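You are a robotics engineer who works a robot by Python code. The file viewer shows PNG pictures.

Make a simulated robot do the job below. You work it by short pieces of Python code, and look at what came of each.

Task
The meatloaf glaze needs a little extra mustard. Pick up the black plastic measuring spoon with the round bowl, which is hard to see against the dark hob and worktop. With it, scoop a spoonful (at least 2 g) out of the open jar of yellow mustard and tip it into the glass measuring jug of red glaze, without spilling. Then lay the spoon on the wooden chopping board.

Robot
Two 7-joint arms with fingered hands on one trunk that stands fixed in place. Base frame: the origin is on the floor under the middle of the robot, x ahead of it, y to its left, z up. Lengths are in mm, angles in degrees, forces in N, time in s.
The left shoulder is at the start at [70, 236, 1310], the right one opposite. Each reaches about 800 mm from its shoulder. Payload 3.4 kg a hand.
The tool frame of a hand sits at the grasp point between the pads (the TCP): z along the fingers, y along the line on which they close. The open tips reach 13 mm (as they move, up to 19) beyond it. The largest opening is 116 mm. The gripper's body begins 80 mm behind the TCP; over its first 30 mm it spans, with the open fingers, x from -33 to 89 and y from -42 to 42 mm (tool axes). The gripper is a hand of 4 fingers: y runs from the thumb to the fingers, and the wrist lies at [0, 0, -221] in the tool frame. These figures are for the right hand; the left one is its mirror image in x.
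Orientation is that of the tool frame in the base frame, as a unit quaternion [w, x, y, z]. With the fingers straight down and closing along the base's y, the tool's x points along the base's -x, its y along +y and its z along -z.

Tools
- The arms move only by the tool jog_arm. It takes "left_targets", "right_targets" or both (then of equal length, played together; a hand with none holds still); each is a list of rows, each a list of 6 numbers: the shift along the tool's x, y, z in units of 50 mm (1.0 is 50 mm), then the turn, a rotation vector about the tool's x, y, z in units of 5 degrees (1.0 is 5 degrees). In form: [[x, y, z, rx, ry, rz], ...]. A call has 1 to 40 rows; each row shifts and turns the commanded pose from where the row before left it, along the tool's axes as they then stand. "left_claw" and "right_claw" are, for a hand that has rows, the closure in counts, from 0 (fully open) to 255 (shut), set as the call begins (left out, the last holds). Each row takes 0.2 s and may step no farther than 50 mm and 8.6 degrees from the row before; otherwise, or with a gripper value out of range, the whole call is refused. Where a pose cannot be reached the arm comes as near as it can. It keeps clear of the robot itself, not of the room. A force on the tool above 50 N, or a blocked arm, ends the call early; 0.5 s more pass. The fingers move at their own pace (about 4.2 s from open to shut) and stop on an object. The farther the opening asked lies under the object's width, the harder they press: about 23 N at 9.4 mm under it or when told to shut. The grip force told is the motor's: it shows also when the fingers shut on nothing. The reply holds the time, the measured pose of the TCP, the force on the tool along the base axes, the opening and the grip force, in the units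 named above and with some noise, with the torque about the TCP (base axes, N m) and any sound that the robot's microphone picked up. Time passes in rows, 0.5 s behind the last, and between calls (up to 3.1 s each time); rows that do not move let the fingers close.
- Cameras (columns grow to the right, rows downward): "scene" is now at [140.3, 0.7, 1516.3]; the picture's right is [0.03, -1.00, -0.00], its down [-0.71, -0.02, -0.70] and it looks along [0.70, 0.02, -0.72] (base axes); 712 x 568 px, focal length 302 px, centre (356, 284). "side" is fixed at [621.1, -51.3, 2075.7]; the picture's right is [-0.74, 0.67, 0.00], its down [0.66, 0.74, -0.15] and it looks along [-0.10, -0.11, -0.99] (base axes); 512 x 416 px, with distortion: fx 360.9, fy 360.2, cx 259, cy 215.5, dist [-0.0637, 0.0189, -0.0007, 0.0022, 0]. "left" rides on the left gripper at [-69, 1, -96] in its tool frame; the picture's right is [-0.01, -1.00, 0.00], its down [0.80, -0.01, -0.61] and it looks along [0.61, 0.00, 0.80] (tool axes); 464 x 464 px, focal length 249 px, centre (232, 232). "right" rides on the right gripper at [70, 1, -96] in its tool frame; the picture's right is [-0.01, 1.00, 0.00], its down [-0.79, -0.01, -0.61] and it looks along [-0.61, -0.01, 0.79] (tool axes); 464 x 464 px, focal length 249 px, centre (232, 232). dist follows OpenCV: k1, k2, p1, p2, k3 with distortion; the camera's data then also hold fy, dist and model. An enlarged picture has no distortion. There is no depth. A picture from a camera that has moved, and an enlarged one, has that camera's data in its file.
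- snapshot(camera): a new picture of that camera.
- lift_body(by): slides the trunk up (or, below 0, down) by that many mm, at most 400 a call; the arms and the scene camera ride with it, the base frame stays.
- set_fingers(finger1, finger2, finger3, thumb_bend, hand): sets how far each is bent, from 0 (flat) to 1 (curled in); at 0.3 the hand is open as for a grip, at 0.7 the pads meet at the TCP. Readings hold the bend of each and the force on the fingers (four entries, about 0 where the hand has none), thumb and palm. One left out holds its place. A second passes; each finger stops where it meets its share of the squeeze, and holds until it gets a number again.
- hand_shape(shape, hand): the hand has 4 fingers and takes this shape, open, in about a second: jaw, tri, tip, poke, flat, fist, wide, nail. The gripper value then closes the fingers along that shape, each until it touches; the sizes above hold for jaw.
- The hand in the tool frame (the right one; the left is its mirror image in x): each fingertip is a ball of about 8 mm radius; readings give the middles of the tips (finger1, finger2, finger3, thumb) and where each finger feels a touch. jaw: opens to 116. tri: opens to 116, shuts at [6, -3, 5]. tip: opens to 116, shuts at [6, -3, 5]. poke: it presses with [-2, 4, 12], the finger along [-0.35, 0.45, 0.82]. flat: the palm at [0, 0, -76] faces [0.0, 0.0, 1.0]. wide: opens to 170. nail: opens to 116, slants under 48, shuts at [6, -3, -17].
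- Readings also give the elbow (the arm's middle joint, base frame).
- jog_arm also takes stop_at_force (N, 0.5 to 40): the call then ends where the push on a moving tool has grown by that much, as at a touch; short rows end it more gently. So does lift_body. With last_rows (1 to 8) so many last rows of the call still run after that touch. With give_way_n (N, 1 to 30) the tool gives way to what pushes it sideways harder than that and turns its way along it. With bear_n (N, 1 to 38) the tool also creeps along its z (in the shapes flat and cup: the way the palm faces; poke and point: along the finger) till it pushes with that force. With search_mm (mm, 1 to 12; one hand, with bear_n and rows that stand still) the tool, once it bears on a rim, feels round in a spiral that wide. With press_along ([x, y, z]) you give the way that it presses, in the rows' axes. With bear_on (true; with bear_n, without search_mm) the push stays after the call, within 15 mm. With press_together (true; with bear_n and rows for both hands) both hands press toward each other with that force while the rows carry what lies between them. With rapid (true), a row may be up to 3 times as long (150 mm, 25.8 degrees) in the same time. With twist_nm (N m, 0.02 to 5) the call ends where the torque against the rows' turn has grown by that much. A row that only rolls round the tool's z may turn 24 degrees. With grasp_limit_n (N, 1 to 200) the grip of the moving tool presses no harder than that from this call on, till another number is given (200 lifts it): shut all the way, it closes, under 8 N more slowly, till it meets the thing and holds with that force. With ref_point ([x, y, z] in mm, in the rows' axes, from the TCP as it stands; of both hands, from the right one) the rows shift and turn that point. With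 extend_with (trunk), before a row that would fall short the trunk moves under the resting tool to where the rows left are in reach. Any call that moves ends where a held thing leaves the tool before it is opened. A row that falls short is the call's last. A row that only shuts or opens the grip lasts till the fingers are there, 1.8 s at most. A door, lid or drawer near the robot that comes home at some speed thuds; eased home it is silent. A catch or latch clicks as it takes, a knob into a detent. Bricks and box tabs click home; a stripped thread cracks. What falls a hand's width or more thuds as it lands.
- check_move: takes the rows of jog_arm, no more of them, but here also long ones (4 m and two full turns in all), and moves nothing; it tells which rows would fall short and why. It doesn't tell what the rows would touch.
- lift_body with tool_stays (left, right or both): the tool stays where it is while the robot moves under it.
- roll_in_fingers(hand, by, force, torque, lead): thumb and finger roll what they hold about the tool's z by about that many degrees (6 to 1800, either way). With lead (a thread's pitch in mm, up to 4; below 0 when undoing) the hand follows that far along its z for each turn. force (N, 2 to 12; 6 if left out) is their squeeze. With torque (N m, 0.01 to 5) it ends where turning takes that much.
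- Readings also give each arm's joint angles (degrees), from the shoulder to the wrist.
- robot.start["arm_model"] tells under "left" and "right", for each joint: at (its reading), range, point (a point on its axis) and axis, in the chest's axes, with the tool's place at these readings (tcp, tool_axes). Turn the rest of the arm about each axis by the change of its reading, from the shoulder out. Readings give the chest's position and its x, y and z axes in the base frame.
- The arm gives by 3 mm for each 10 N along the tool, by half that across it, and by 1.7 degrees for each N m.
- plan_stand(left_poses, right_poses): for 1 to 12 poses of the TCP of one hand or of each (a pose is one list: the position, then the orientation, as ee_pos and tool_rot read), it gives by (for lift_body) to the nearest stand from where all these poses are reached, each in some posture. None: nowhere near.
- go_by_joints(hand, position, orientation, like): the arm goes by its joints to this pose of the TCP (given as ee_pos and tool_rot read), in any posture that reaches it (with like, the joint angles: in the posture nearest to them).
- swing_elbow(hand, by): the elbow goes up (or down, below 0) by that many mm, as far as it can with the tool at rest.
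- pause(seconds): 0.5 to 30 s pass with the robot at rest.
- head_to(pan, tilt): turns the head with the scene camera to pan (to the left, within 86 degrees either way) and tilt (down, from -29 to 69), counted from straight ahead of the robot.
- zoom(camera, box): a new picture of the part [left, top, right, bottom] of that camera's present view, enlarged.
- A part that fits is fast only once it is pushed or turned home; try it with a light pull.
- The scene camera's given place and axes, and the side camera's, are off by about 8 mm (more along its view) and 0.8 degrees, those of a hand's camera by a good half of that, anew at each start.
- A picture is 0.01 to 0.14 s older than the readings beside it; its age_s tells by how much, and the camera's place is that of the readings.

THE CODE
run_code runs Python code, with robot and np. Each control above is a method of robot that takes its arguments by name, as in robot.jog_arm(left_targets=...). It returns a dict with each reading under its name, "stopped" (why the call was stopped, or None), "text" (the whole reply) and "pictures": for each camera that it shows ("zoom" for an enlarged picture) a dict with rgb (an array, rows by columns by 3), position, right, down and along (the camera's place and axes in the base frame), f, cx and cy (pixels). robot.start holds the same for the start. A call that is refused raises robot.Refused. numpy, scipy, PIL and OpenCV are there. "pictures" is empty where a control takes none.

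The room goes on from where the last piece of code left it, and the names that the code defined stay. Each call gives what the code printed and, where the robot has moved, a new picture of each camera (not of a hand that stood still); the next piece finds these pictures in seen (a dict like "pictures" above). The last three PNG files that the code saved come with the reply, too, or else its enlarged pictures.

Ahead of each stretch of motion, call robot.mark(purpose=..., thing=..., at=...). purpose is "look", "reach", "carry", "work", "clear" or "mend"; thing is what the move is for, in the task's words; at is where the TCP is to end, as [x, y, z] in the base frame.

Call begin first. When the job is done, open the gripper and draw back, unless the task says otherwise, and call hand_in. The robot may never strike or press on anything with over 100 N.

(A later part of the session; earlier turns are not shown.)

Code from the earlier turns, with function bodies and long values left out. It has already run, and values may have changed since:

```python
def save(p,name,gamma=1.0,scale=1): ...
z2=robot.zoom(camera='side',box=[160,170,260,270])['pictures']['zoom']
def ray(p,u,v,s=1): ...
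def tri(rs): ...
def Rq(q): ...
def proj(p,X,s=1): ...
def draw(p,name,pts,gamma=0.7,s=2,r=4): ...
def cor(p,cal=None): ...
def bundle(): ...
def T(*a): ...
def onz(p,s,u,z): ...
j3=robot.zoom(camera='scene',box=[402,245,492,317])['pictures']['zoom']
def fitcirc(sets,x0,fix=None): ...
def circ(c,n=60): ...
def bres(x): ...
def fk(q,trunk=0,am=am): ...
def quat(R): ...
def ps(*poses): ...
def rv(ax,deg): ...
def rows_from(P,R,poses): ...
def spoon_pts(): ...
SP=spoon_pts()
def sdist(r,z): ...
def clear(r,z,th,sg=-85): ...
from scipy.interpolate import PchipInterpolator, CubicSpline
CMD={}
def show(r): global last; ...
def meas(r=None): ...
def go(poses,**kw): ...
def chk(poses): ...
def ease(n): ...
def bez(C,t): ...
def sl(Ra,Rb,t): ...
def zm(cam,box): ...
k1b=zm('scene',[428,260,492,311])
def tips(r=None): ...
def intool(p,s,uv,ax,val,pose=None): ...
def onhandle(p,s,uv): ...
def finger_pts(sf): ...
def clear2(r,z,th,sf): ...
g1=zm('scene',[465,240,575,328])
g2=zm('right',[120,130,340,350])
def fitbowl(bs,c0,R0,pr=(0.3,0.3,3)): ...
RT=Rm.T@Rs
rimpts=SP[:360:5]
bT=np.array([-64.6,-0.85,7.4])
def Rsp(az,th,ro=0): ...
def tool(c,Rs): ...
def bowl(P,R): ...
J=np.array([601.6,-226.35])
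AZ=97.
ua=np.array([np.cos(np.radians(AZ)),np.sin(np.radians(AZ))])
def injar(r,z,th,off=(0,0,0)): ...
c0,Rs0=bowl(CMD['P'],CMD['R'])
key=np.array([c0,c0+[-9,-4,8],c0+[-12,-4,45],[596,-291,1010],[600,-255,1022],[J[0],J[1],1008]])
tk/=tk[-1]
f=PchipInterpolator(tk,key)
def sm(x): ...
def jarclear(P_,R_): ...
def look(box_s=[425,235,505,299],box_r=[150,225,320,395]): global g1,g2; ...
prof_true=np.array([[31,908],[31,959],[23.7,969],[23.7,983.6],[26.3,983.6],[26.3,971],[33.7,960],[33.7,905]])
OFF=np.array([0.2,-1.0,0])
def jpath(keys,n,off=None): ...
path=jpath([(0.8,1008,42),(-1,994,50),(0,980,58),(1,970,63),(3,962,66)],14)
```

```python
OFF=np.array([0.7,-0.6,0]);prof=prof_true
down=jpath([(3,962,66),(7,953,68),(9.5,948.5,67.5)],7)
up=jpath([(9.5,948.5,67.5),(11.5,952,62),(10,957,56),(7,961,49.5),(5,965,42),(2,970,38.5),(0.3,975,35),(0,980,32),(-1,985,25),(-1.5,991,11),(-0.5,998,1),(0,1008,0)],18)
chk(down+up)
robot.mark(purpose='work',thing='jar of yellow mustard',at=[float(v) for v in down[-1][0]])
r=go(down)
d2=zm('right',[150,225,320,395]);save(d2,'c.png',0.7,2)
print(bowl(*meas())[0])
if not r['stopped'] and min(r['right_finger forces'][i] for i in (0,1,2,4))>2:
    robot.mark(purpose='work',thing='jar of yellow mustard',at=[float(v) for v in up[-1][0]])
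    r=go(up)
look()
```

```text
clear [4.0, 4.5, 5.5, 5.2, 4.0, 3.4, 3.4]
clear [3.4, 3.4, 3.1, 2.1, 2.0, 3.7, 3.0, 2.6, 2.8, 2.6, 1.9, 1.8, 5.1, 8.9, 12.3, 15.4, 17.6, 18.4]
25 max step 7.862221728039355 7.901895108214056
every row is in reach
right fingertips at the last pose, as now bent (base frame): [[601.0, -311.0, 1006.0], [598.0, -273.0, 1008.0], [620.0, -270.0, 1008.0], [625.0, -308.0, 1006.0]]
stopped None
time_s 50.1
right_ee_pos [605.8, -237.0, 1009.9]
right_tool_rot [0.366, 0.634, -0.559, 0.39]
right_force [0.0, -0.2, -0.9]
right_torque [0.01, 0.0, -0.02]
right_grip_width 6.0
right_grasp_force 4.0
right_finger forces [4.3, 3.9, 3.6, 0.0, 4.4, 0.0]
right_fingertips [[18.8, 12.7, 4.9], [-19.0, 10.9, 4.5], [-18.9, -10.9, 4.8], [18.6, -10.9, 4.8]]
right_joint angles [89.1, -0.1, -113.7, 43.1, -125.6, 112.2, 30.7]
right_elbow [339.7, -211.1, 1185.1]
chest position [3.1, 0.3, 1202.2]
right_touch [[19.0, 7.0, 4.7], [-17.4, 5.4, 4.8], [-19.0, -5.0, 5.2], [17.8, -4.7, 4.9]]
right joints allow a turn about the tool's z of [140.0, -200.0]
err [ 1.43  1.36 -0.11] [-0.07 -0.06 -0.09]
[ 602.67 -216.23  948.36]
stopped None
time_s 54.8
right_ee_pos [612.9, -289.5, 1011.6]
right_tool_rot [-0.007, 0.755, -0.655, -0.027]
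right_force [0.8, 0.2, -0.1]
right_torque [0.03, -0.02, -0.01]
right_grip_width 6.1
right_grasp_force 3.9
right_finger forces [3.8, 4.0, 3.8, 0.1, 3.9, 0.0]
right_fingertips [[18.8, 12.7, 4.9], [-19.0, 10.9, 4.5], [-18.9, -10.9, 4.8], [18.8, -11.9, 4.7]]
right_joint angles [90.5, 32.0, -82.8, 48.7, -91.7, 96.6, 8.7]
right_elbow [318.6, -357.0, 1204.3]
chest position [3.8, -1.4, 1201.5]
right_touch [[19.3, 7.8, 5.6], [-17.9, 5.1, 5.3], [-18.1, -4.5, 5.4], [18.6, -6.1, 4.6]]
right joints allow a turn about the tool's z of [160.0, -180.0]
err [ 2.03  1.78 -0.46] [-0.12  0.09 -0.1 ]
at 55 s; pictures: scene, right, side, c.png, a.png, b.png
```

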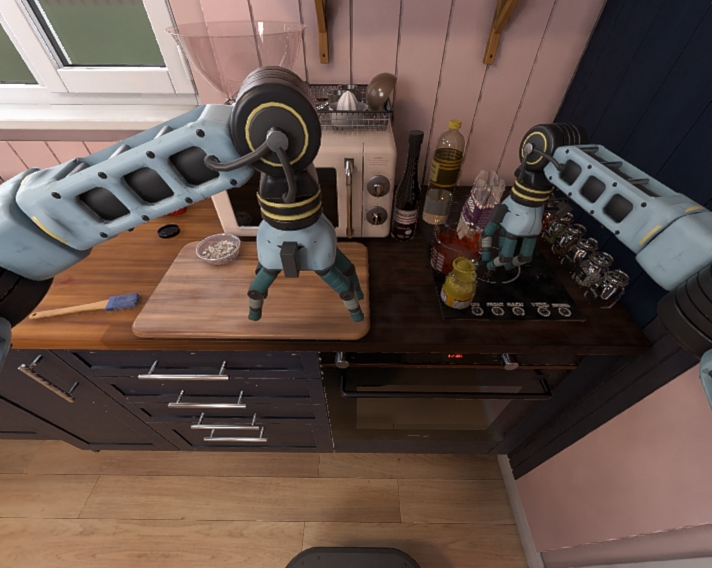

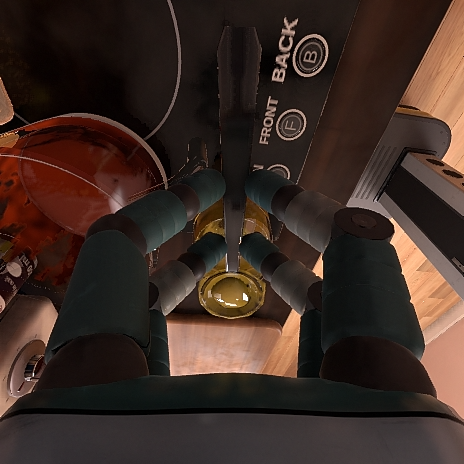

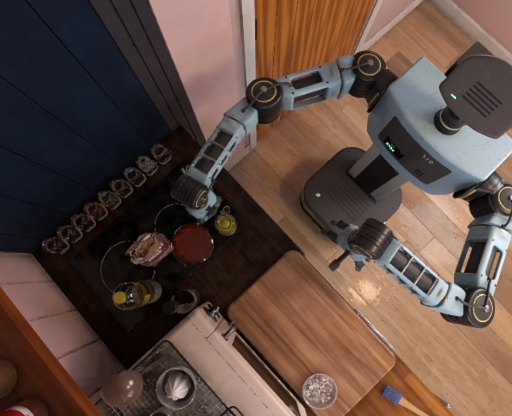

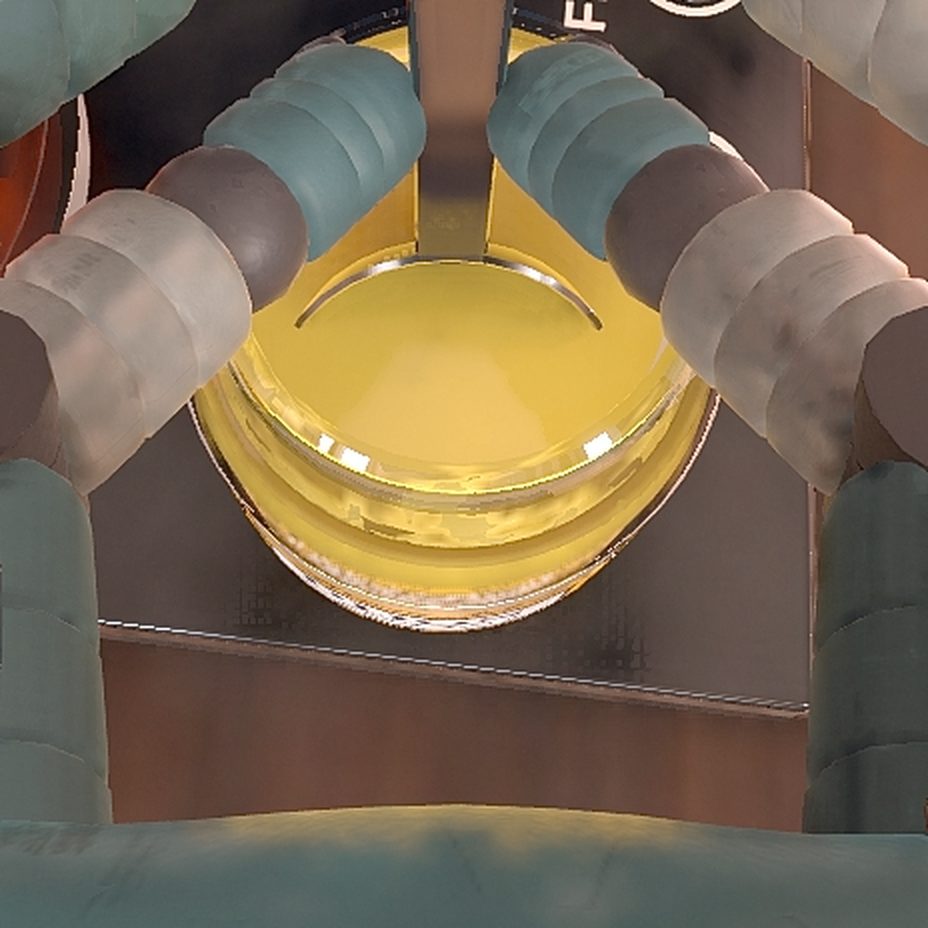

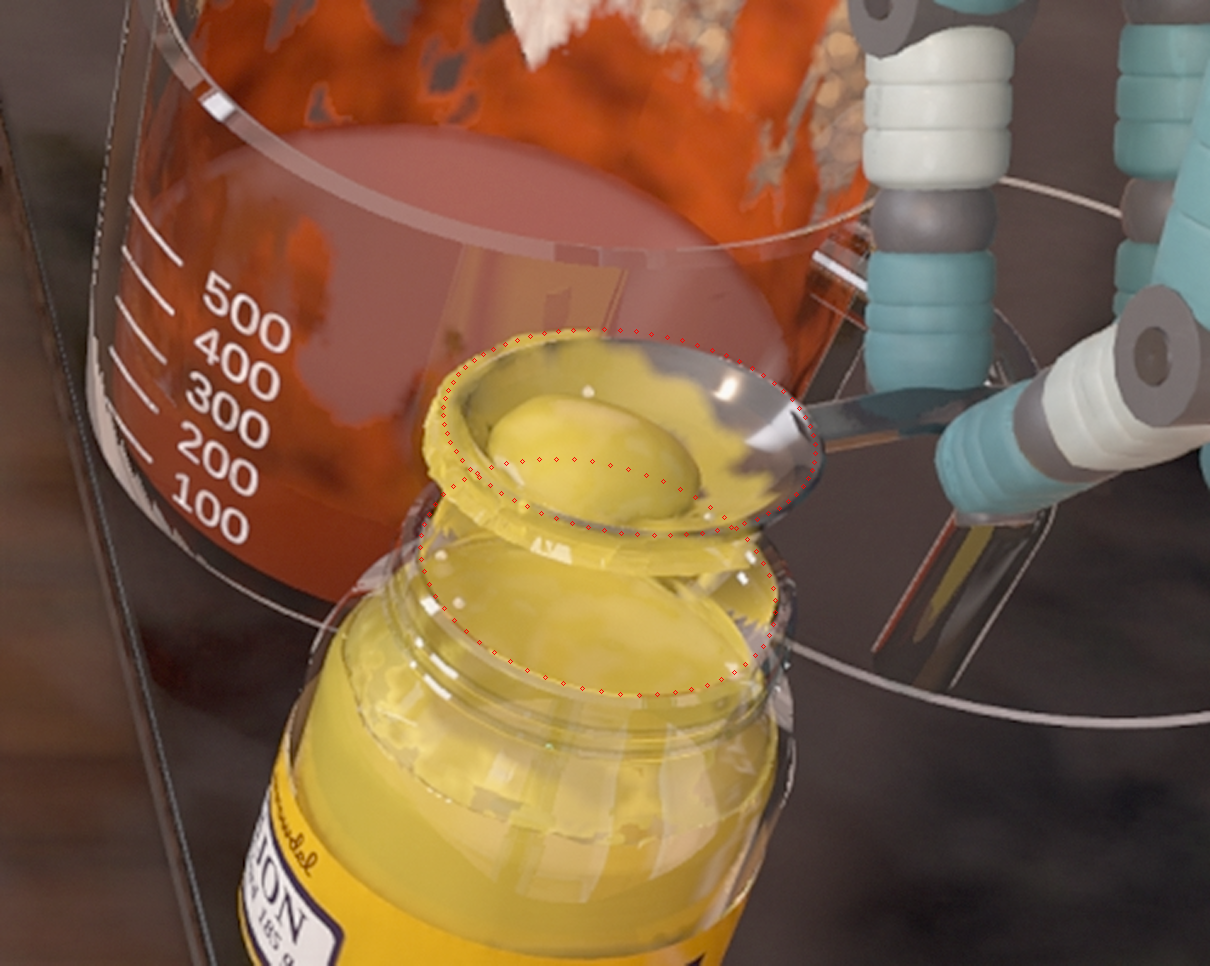

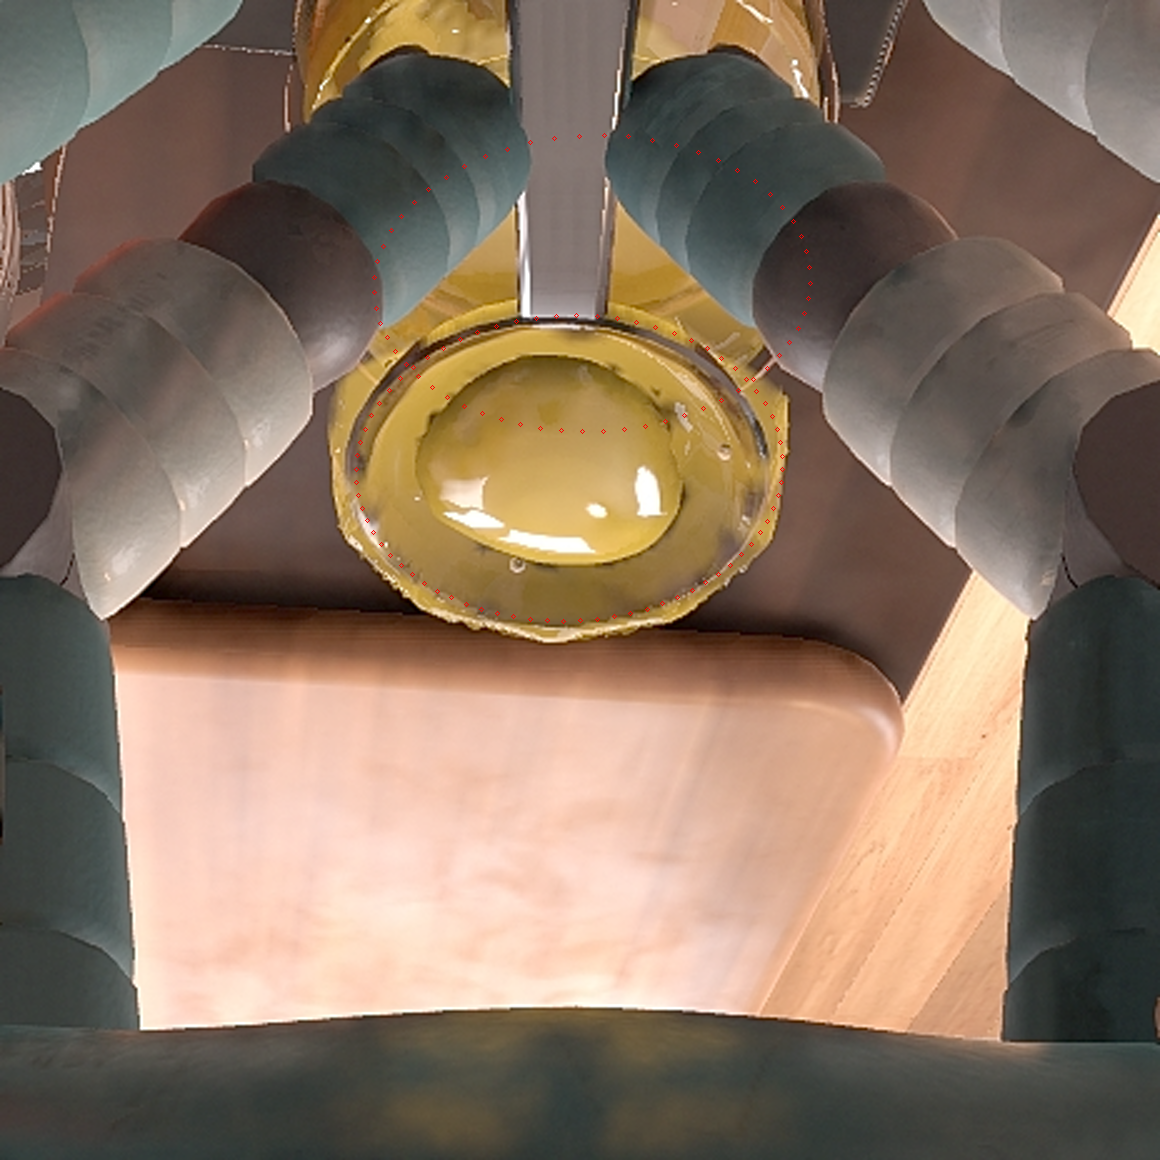

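```python
q1=zm('scene',[447,250,487,282]);q2=zm('side',[208,205,242,233]);q3=zm('right',[190,252,272,334])
save(q1,'a.png',0.8,1.6);save(q2,'b.png',0.8,2);save(q3,'c.png',0.8,2)
print(q1['f'],q2['f'],q3['f']);poseQ=meas()
```

```text
4838.7 5272.2 1409.9
at 59 s; pictures: a.png, b.png, c.png
```

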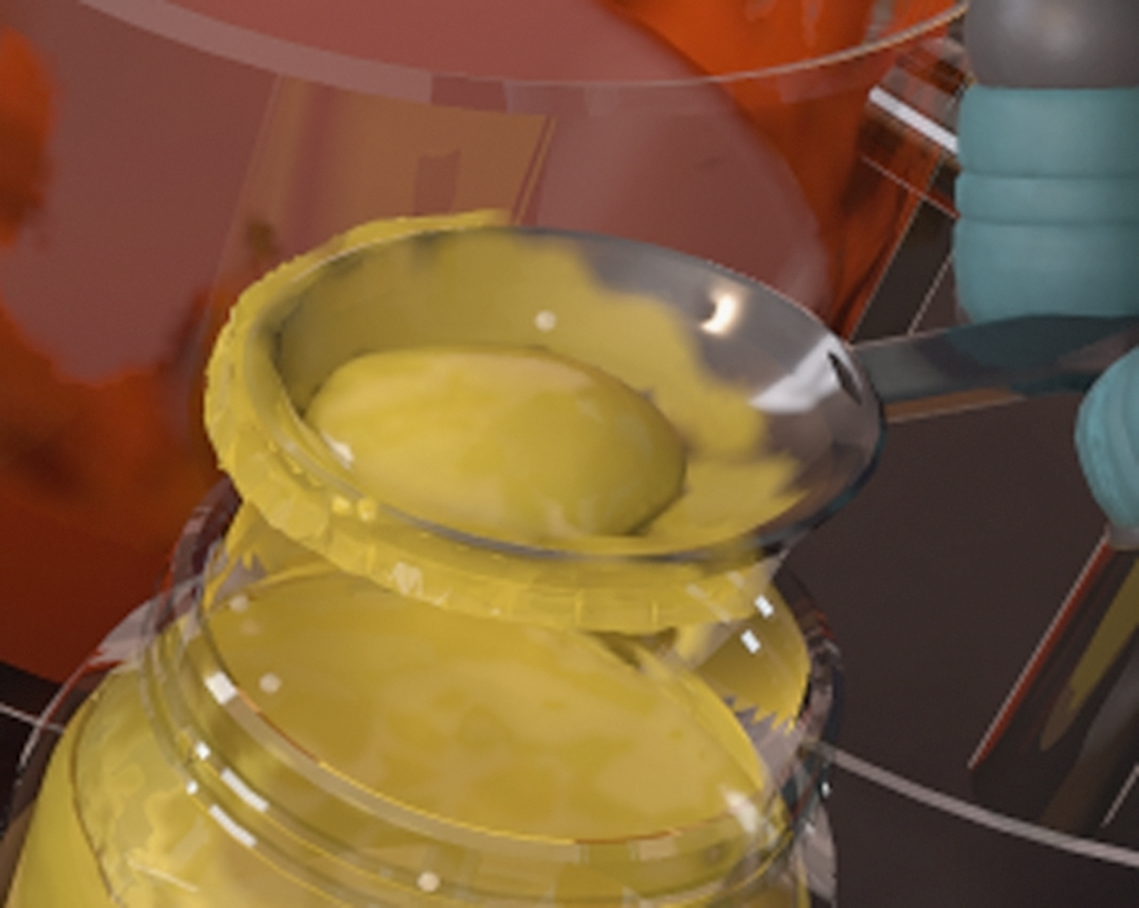

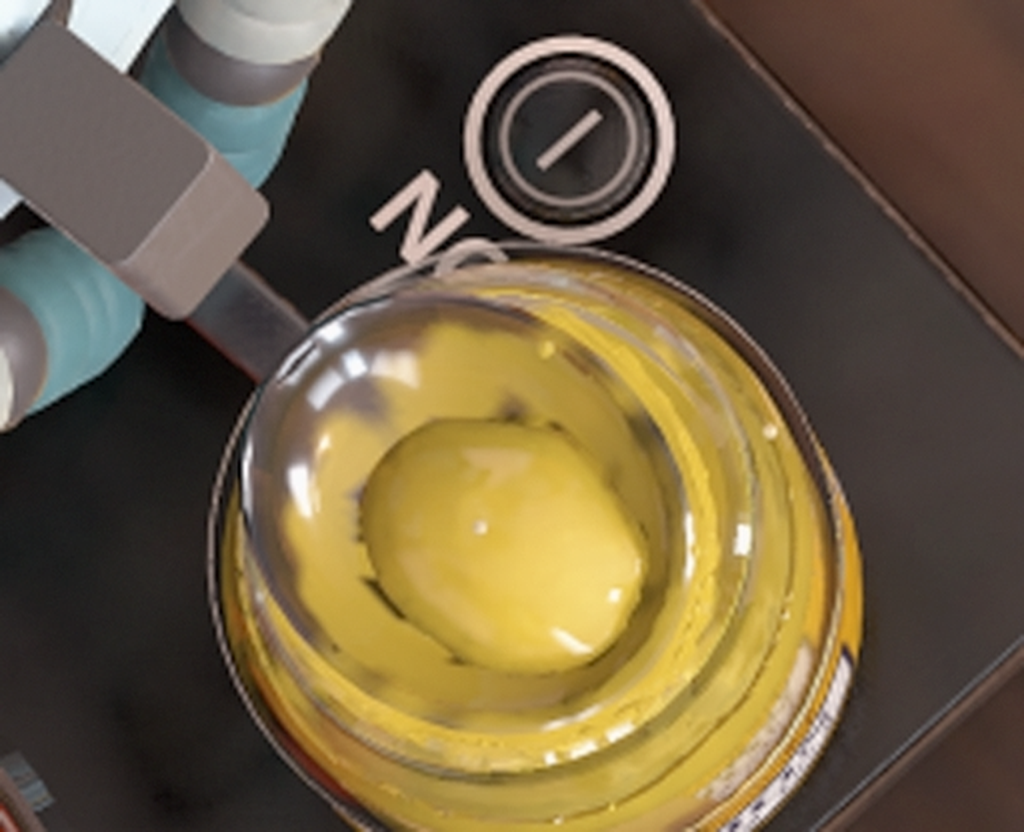

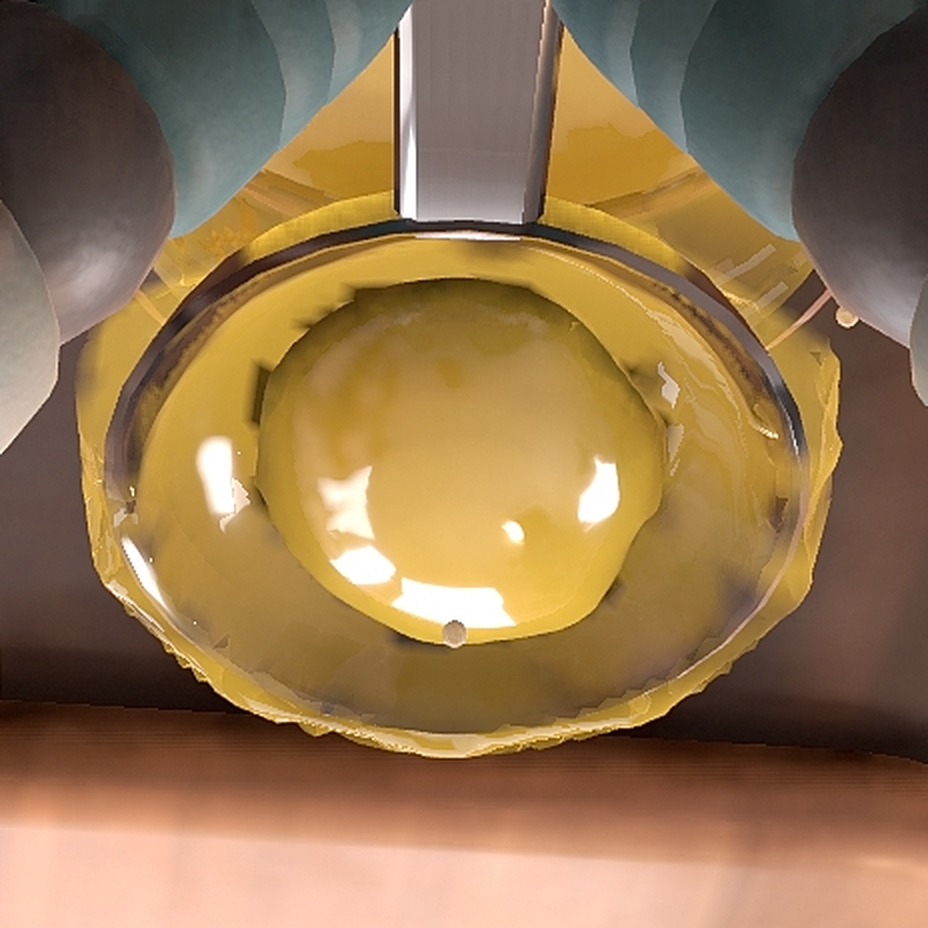

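```python
jug,e=fitcirc([(j3,1.6,[(318,290),(345,365),(420,440),(520,492),(640,517),(740,514),(830,486),(900,420),(915,330),(860,240),(780,185)]),(z2,2,[(202,595),(240,505),(300,460),(380,447),(460,475),(520,545),(532,620),(500,710),(440,760)])],[690,-250,1000,55]);print(jug)
def handpts():
    K_=np.array([[11,4.8,9.5],[22,-11,9],[38,-35,14],[26,-76,13]]);t=np.linspace(0,3,16)
    Q=np.array([np.interp(t,range(4),K_[:,i]) for i in range(3)]).T
    L=[[x,sg*q[0],q[1],q[2]] for x in(-19,19) for sg in(1,-1) for q in Q]
    L+=[[x,y,z,1] for x in(-33,0,33) for y in(-42,-20,0,20,42) for z in range(-76,-141,-8)]
    L+=[[x,y,z,1] for x in(-56,89) for y in(-15,15) for z in range(-80,-126,-9)]
    L+=[[0,0,-150,40],[0,0,-180,48],[0,0,-221,60]]
    return np.array(L,float)
HP=handpts()
def room(P_,R_):
    c,Rs=bowl(P_,R_);W=np.r_[HP[:,:3]@R_.T+P_,SP@Rs.T+c];rad=np.r_[HP[:,3],np.zeros(len(SP))]
    rj=np.hypot(W[:,0]-jug[0],W[:,1]-jug[1]);dj=np.hypot(np.maximum(abs(rj-61)-3,0),np.maximum(W[:,2]-998,0))-rad
    dm=np.hypot(np.maximum(np.hypot(W[:,0]-J[0],W[:,1]-J[1])-30,0),np.maximum(W[:,2]-984,0))-rad
    a,b=np.array([667,-275,988.]),np.array([635,-293,985.]);t=np.clip((W-a)@(b-a)/((b-a)@(b-a)),0,1);dh=np.linalg.norm(W-a-t[:,None]*(b-a),axis=1)-9-rad
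    db=np.linalg.norm(np.maximum(np.maximum([762,-370,900]-W,W-[880,-262,1095]),0),axis=1)-rad
    return np.round([dj.min(),dm.min(),dh.min(),db.min(),(W[:,2]-rad).min()-905,np.linalg.norm(P_-221*R_[:,2]-[71.6,-235,1201])])
c0,Rs0=bowl(CMD['P'],CMD['R'])
A1=30.
cA=np.array([697,-240,1020.])
carry=[tool(bez([c0,c0+[5,0,14],[660,-228,1022],cA],t),sl(Rs0,Rsp(A1,0),t)) for t in ease(15)]
cB=np.array([712,-240,1016.]);RB=Rsp(A1+8,48,-98)
pour=[tool(bez([cA,cA+[10,0,2],cB+[0,0,4],cB],t),sl(Rsp(A1,0),RB,t)) for t in ease(20)]
print(RB[:,2])
for p in carry+pour: print(bowl(*p)[0],round(np.degrees(np.arccos(min(1,bowl(*p)[1][2,2])))),room(*p))
chk(carry+pour)
```

```text
[ 716.06 -242.83  997.88   60.08]
[-0.69  0.72 -0.09]
[ 602.51 -226.95 1008.53] 0 [ 28.  14.  11.  97.  92. 550.]
[ 603.36 -226.96 1009.94] 0 [ 29.  16.  13.  99.  93. 548.]
[ 605.34 -227.   1011.93] 0 [ 30.  18.  17. 103.  95. 545.]
[ 608.99 -227.1  1014.14] 0 [ 28.  20.  20. 104.  98. 543.]
[ 614.7  -227.33 1016.27] 0 [ 24.  22.  22. 103. 100. 541.]
[ 622.55 -227.77 1018.1 ] 0 [ 20.  24.  22. 101. 102. 541.]
[ 632.26 -228.49 1019.49] 0 [ 16.  25.  22.  98. 103. 542.]
[ 643.28 -229.55 1020.39] 0 [ 13.  27.  21.  94. 104. 544.]
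[ 654.86 -230.97 1020.85] 0 [ 13.  29.  20.  90. 104. 548.]
[ 666.16 -232.7  1020.94] 0 [ 13.  30.  18.  79. 104. 552.]
[ 676.42 -234.64 1020.8 ] 0 [ 15.  31.  17.  68. 104. 556.]
[ 685.02 -236.6  1020.55] 0 [ 13.  32.  16.  59. 104. 560.]
[ 691.5  -238.33 1020.28] 0 [ 13.  31.  15.  52. 104. 563.]
[ 695.58 -239.55 1020.08] 0 [ 13.  31.  14.  48. 104. 565.]
[ 697. -240. 1020.] 0 [ 13.  30.  14.  46. 104. 566.]
[ 697.22 -240.   1020.04] 1 [ 13.  31.  14.  46. 104. 566.]
[ 697.83 -240.   1020.16] 3 [ 13.  32.  15.  45. 105. 565.]
[ 698.77 -240.   1020.32] 6 [ 14.  35.  16.  45. 105. 563.]
[ 699.96 -240.   1020.5 ] 10 [ 14.  38.  19.  44. 105. 561.]
[ 701.32 -240.   1020.65] 15 [ 15.  42.  21.  43. 104. 557.]
[ 702.78 -240.   1020.76] 21 [ 16.  46.  21.  42. 104. 553.]
[ 704.26 -240.   1020.78] 28 [ 18.  48.  21.  41. 102. 548.]
[ 705.7  -240.   1020.71] 35 [ 20.  48.  22.  40. 101. 541.]
[ 707.04 -240.   1020.54] 42 [ 22.  46.  23.  40.  99. 535.]
[ 708.25 -240.   1020.25] 49 [ 24.  43.  25.  40.  97. 528.]
[ 709.29 -240.   1019.86] 56 [ 26.  40.  27.  40.  96. 520.]
[ 710.14 -240.   1019.39] 63 [ 25.  37.  29.  40.  94. 514.]
[ 710.81 -240.   1018.86] 70 [ 23.  35.  31.  41.  93. 507.]
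[ 711.3  -240.   1018.29] 76 [ 20.  33.  32.  41.  92. 502.]
[ 711.63 -240.   1017.72] 82 [ 19.  31.  31.  42.  90. 497.]
[ 711.84 -240.   1017.18] 86 [ 17.  30.  30.  42.  89. 494.]
[ 711.94 -240.   1016.71] 90 [ 16.  29.  29.  42.  89. 491.]
[ 711.99 -240.   1016.33] 93 [ 15.  26.  28.  42.  88. 489.]
[ 712.   -240.   1016.09] 95 [ 15.  24.  27.  42.  88. 488.]
[ 712. -240. 1016.] 95 [ 15.  23.  27.  42.  88. 488.]
35 max step 6.421123556649526 8.19223876663996
every row is in reach
right fingertips at the last pose, as now bent (base frame): [[663.0, -282.0, 1071.0], [683.0, -263.0, 1044.0], [695.0, -252.0, 1058.0], [676.0, -269.0, 1086.0]]
at 62 s; pictures: scene, side
```

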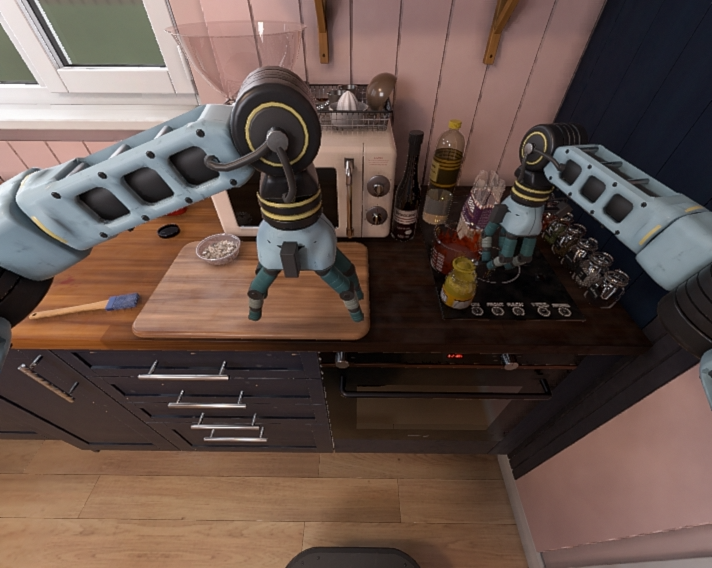

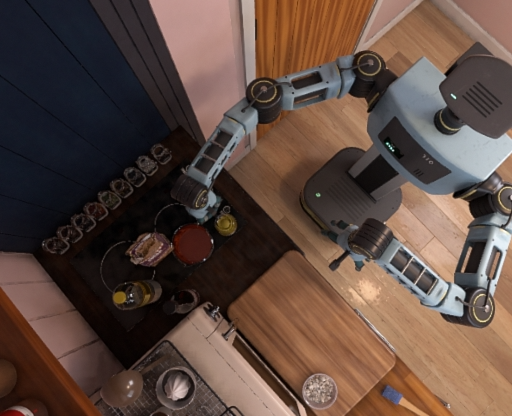

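```python
q4=zm('right',[190,252,272,334]);save(q4,'c.png',0.8,1.5)
cB=np.array([716,-244,1012.])
pour=[tool(bez([cA,cA+[10,0,2],cB+[0,0,4],cB],t),sl(Rsp(A1,0),RB,t)) for t in ease(21)]
print(np.min([room(*p) for p in carry+pour],axis=0))
robot.mark(purpose='carry',thing='spoonful of mustard',at=[float(v) for v in carry[-1][0]])
r=go(carry)
if not r['stopped']:
    robot.mark(purpose='work',thing='glass measuring jug of red glaze',at=[float(v) for v in pour[-1][0]])
    r=go(pour)
p1=zm('right',[150,205,320,375]);p2=zm('side',[160,212,234,272])
save(p1,'a.png',0.7,2);save(p2,'b.png',0.7,2)
```

```text
[ 10.  14.  11.  36.  84. 492.]
stopped None
time_s 69.2
right_ee_pos [641.2, -273.0, 1023.9]
right_tool_rot [0.02, -0.269, 0.963, 0.017]
right_force [0.6, -0.5, -0.4]
right_torque [-0.02, 0.02, -0.01]
right_grip_width 5.8
right_grasp_force 3.8
right_finger forces [4.7, 3.5, 3.4, 0.0, 4.8, 0.0]
right_fingertips [[18.8, 12.7, 4.9], [-19.0, 10.9, 4.5], [-18.9, -10.9, 4.8], [18.0, -11.6, 4.9]]
right_joint angles [92.0, 24.4, -82.1, 37.9, -93.9, 94.4, 72.3]
right_elbow [329.4, -322.1, 1216.2]
chest position [3.9, -1.3, 1201.5]
right_touch [[19.0, 7.4, 4.7], [-17.9, 5.4, 4.9], [-17.4, -4.8, 5.3], [18.1, -5.1, 4.9]]
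right joints allow a turn about the tool's z of [100.0, -240.0]
err [ 0.07  0.02 -0.16] [-0.17  0.18 -0.01]
stopped None
time_s 74.3
right_ee_pos [678.7, -267.5, 1059.6]
right_tool_rot [0.03, 0.509, -0.472, 0.719]
right_force [0.0, 0.1, -0.2]
right_torque [-0.01, -0.01, -0.01]
right_grip_width 5.9
right_grasp_force 3.4
right_finger forces [4.8, 3.9, 3.6, 0.0, 4.7, 0.0]
right_fingertips [[18.8, 12.7, 4.9], [-19.0, 10.9, 4.5], [-19.2, -11.1, 4.8], [18.0, -11.6, 4.9]]
right_joint angles [98.4, 15.6, -132.0, 76.1, -157.6, 96.2, 76.0]
right_elbow [336.1, -293.7, 1222.5]
chest position [4.1, -0.7, 1202.2]
right_touch [[19.2, 7.0, 4.5], [-17.8, 4.8, 4.6], [-17.6, -3.6, 4.7], [18.9, -5.1, 4.4]]
right joints allow a turn about the tool's z of [100.0, -250.0]
err [-0.6  -0.05 -0.69] [ 0.13  0.11 -0.12]
at 75 s; pictures: scene, right, side, c.png, a.png, b.png
```

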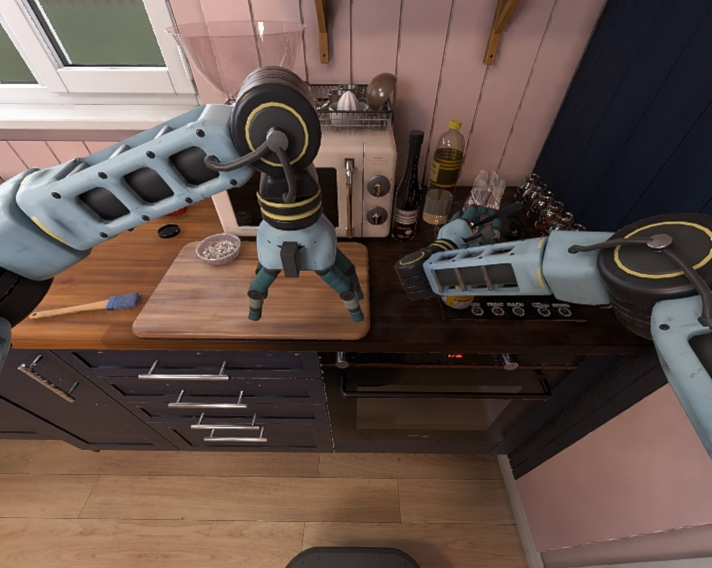

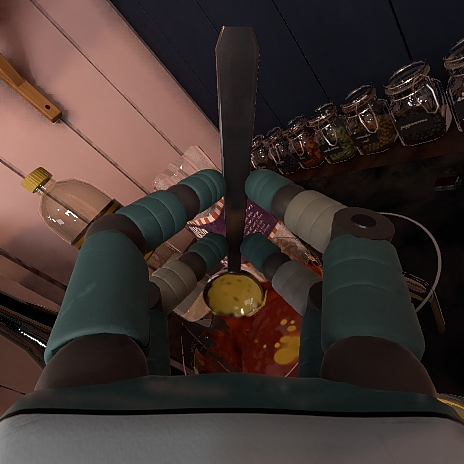

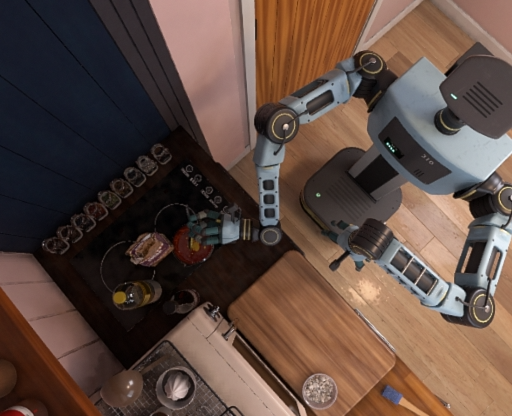

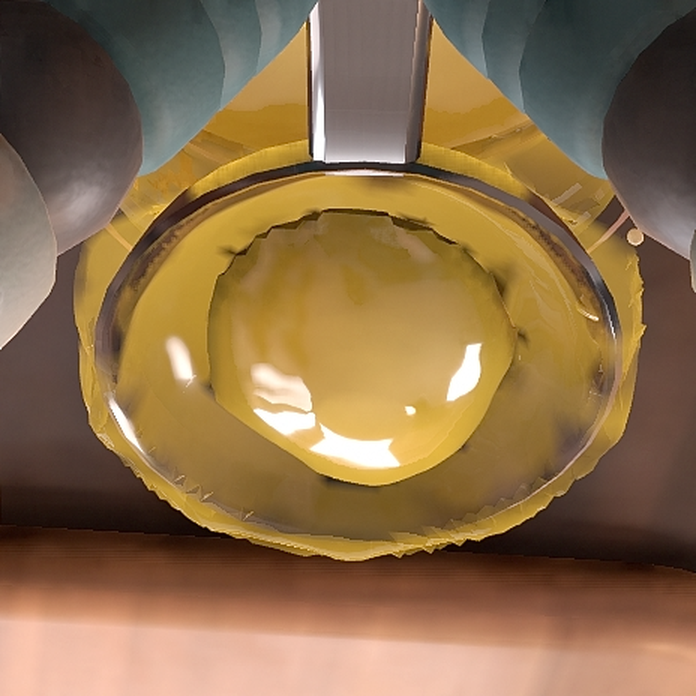

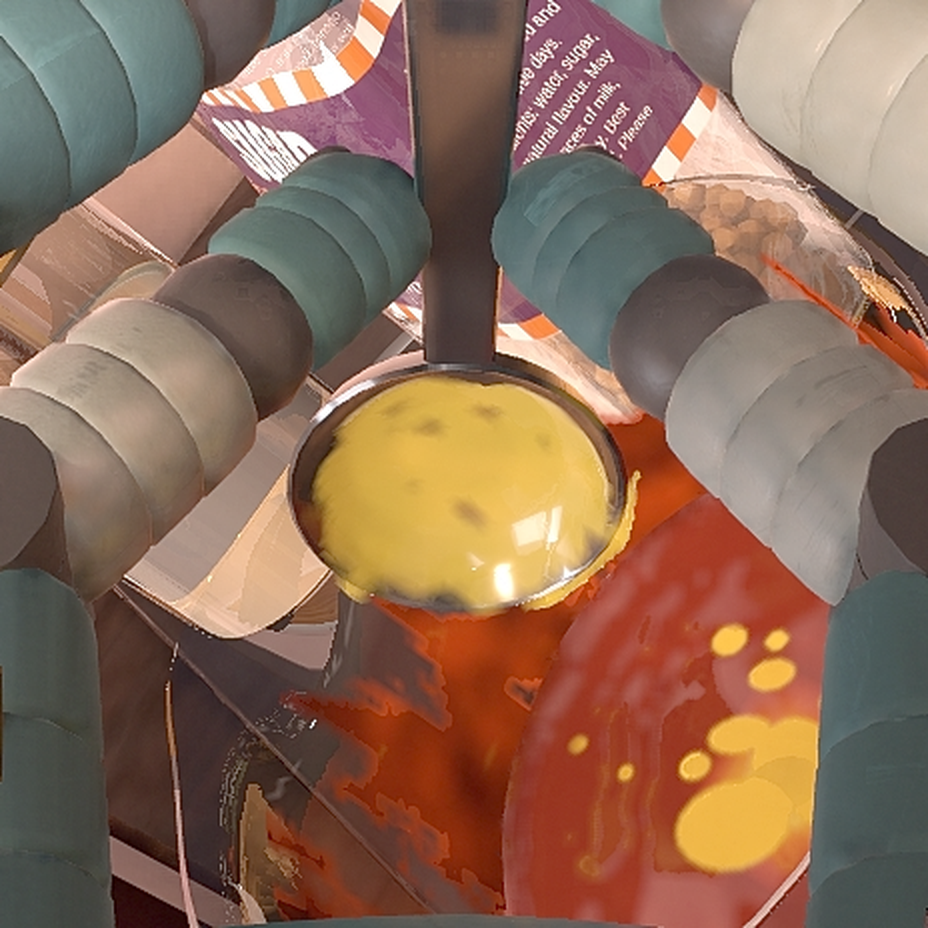

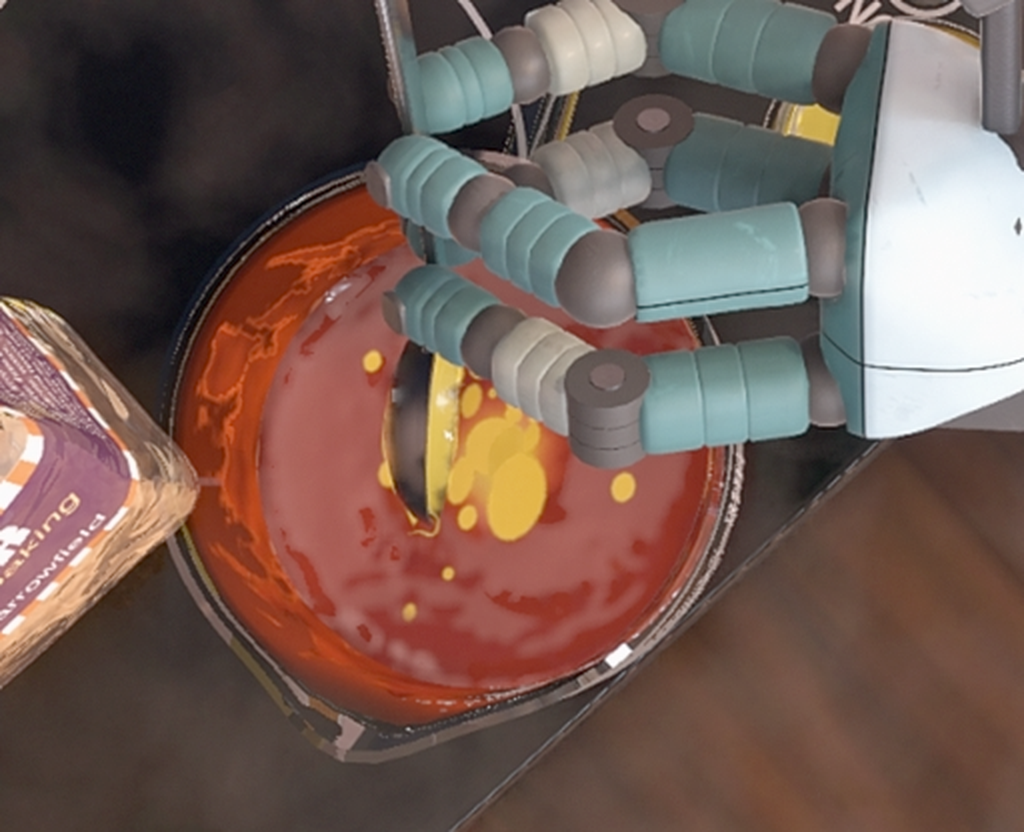

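```python
p1=zm('right',[150,205,320,375]);p2=zm('side',[160,212,234,272])
save(p1,'a.png',0.7,2);save(p2,'b.png',0.7,2)
b1=zm('scene',[290,230,400,350]);save(b1,'c.png',0.7,1.7)
```

```text
at 76 s; pictures: a.png, b.png, c.png
```

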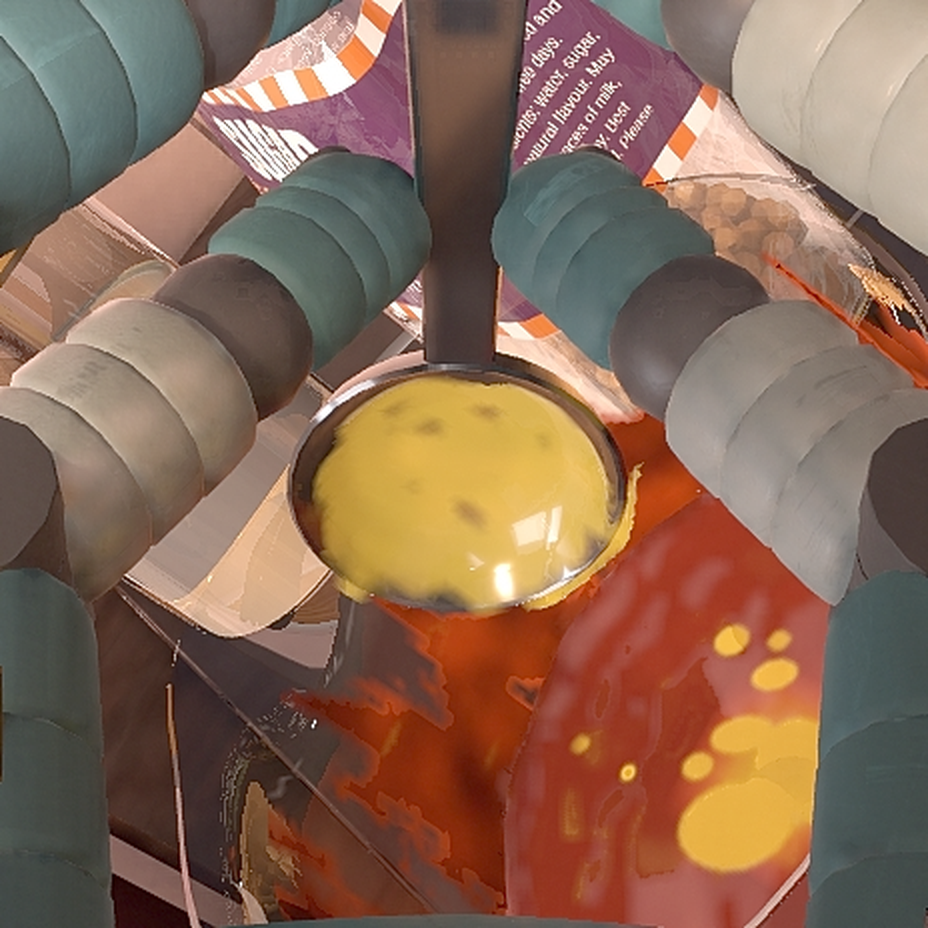

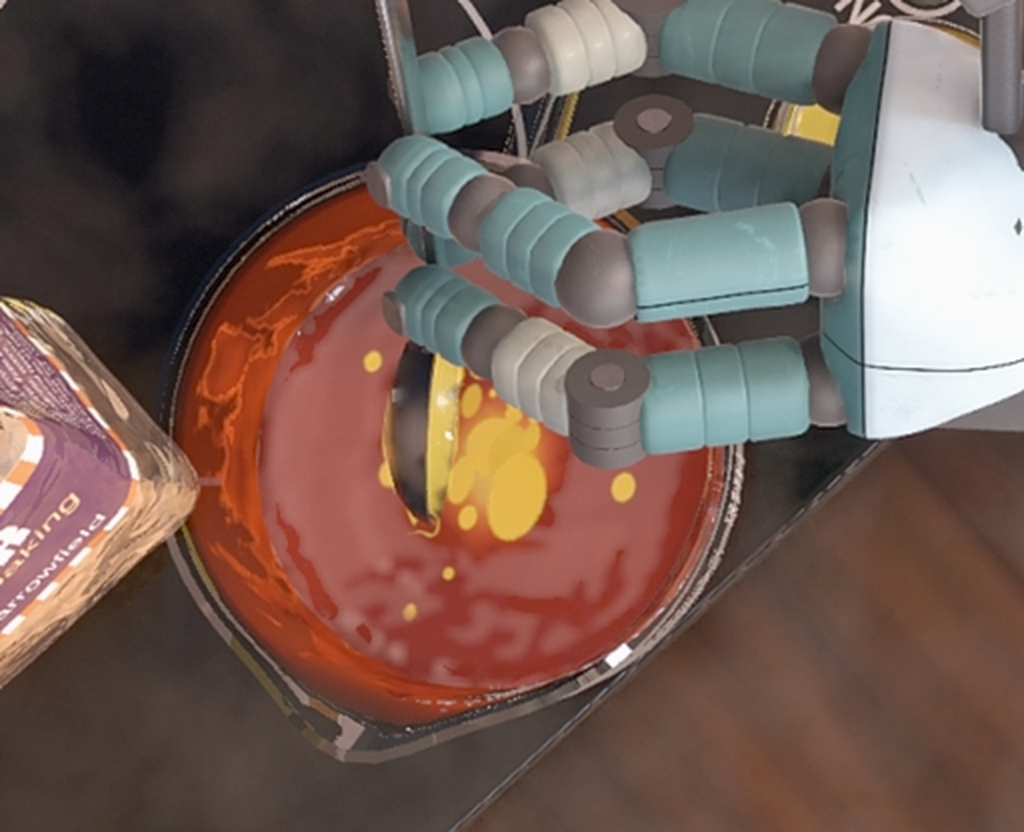

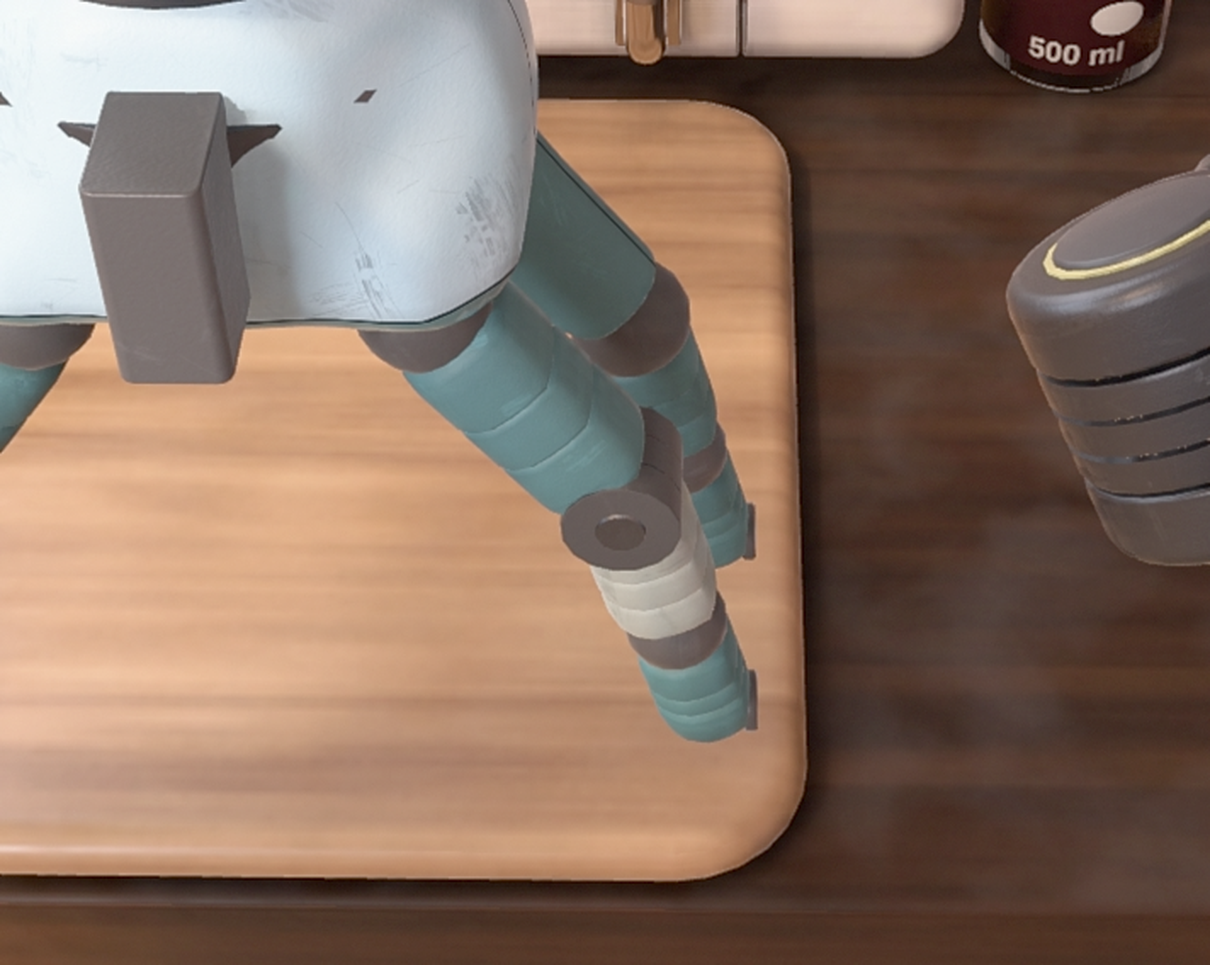

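```python
cC=np.array([692,-222,1034.]);RC=Rsp(14,0)
path=[tool(bez([cB,cB+[-3,3,14],cC],t),sl(RB,RC,t)) for t in ease(19)]
print(np.min([room(*p) for p in path],axis=0),max(room(*p)[-1] for p in path));chk(path)
robot.mark(purpose='carry',thing='black plastic measuring spoon',at=[float(v) for v in path[-1][0]])
r=go(path)
k2b=zm('scene',[428,260,492,311]);j2b=zm('side',[200,203,252,245])
save(k1b,'a.png',1,1.7);save(k2b,'b.png',1,1.7)
p2=zm('side',[160,195,250,270]);save(p2,'c.png',0.7,2)
```

```text
[ 10.  20.  21.  37.  84. 492.] 553.0
19 max step 6.472202485500057 9.229140767264706
every row is in reach
right fingertips at the last pose, as now bent (base frame): [[608.0, -230.0, 1032.0], [646.0, -222.0, 1034.0], [651.0, -242.0, 1034.0], [615.0, -253.0, 1032.0]]
Traceback (most recent call last):
  File "code40", line 6, in <module>
    r=go(path)
  File "code12", line 16, in go
    r=robot.jog_arm(right_targets=rows,**kw);show(r)
Refused: row 8 steps farther than a row can; nothing moved
at 76 s; pictures: scene, side
```

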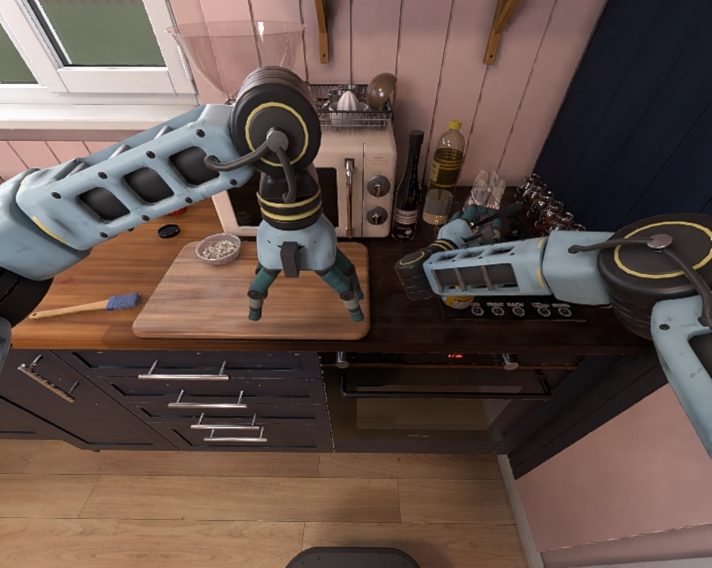

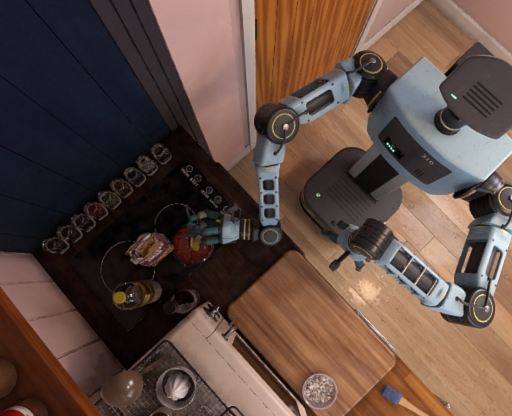

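```python
path=[tool(bez([cB,cB+[-3,3,14],cC],t),sl(RB,RC,t)) for t in ease(21)]
robot.mark(purpose='carry',thing='black plastic measuring spoon',at=[float(v) for v in path[-1][0]])
r=go(path)
k2b=zm('scene',[428,260,492,311]);j2b=zm('side',[200,203,252,245])
save(k1b,'a.png',1,1.7);save(k2b,'b.png',1,1.7)
p2=zm('right',[110,130,350,370]);save(p2,'c.png',0.7,2)
```

```text
stopped None
time_s 80.7
right_ee_pos [629.8, -238.7, 1037.4]
right_tool_rot [0.024, -0.13, 0.991, 0.014]
right_force [-0.4, -1.2, -0.7]
right_torque [0.0, -0.03, 0.01]
right_grip_width 5.9
right_grasp_force 4.0
right_finger forces [4.7, 3.9, 3.7, 0.0, 4.8, 0.0]
right_fingertips [[18.8, 12.7, 4.9], [-19.0, 10.9, 4.5], [-19.2, -11.1, 4.8], [18.0, -11.6, 4.9]]
right_joint angles [90.5, 25.7, -76.4, 48.2, -98.2, 97.4, 96.8]
right_elbow [327.4, -329.9, 1211.1]
chest position [4.2, -1.0, 1202.2]
right_touch [[18.7, 7.1, 5.3], [-18.1, 5.4, 5.4], [-18.1, -3.9, 4.8], [18.5, -4.5, 5.3]]
right joints allow a turn about the tool's z of [70.0, -260.0]
err [ 0.61 -0.35 -0.66] [-0.08  0.01 -0.28]
at 81 s; pictures: scene, right, side, a.png, b.png, c.png
```

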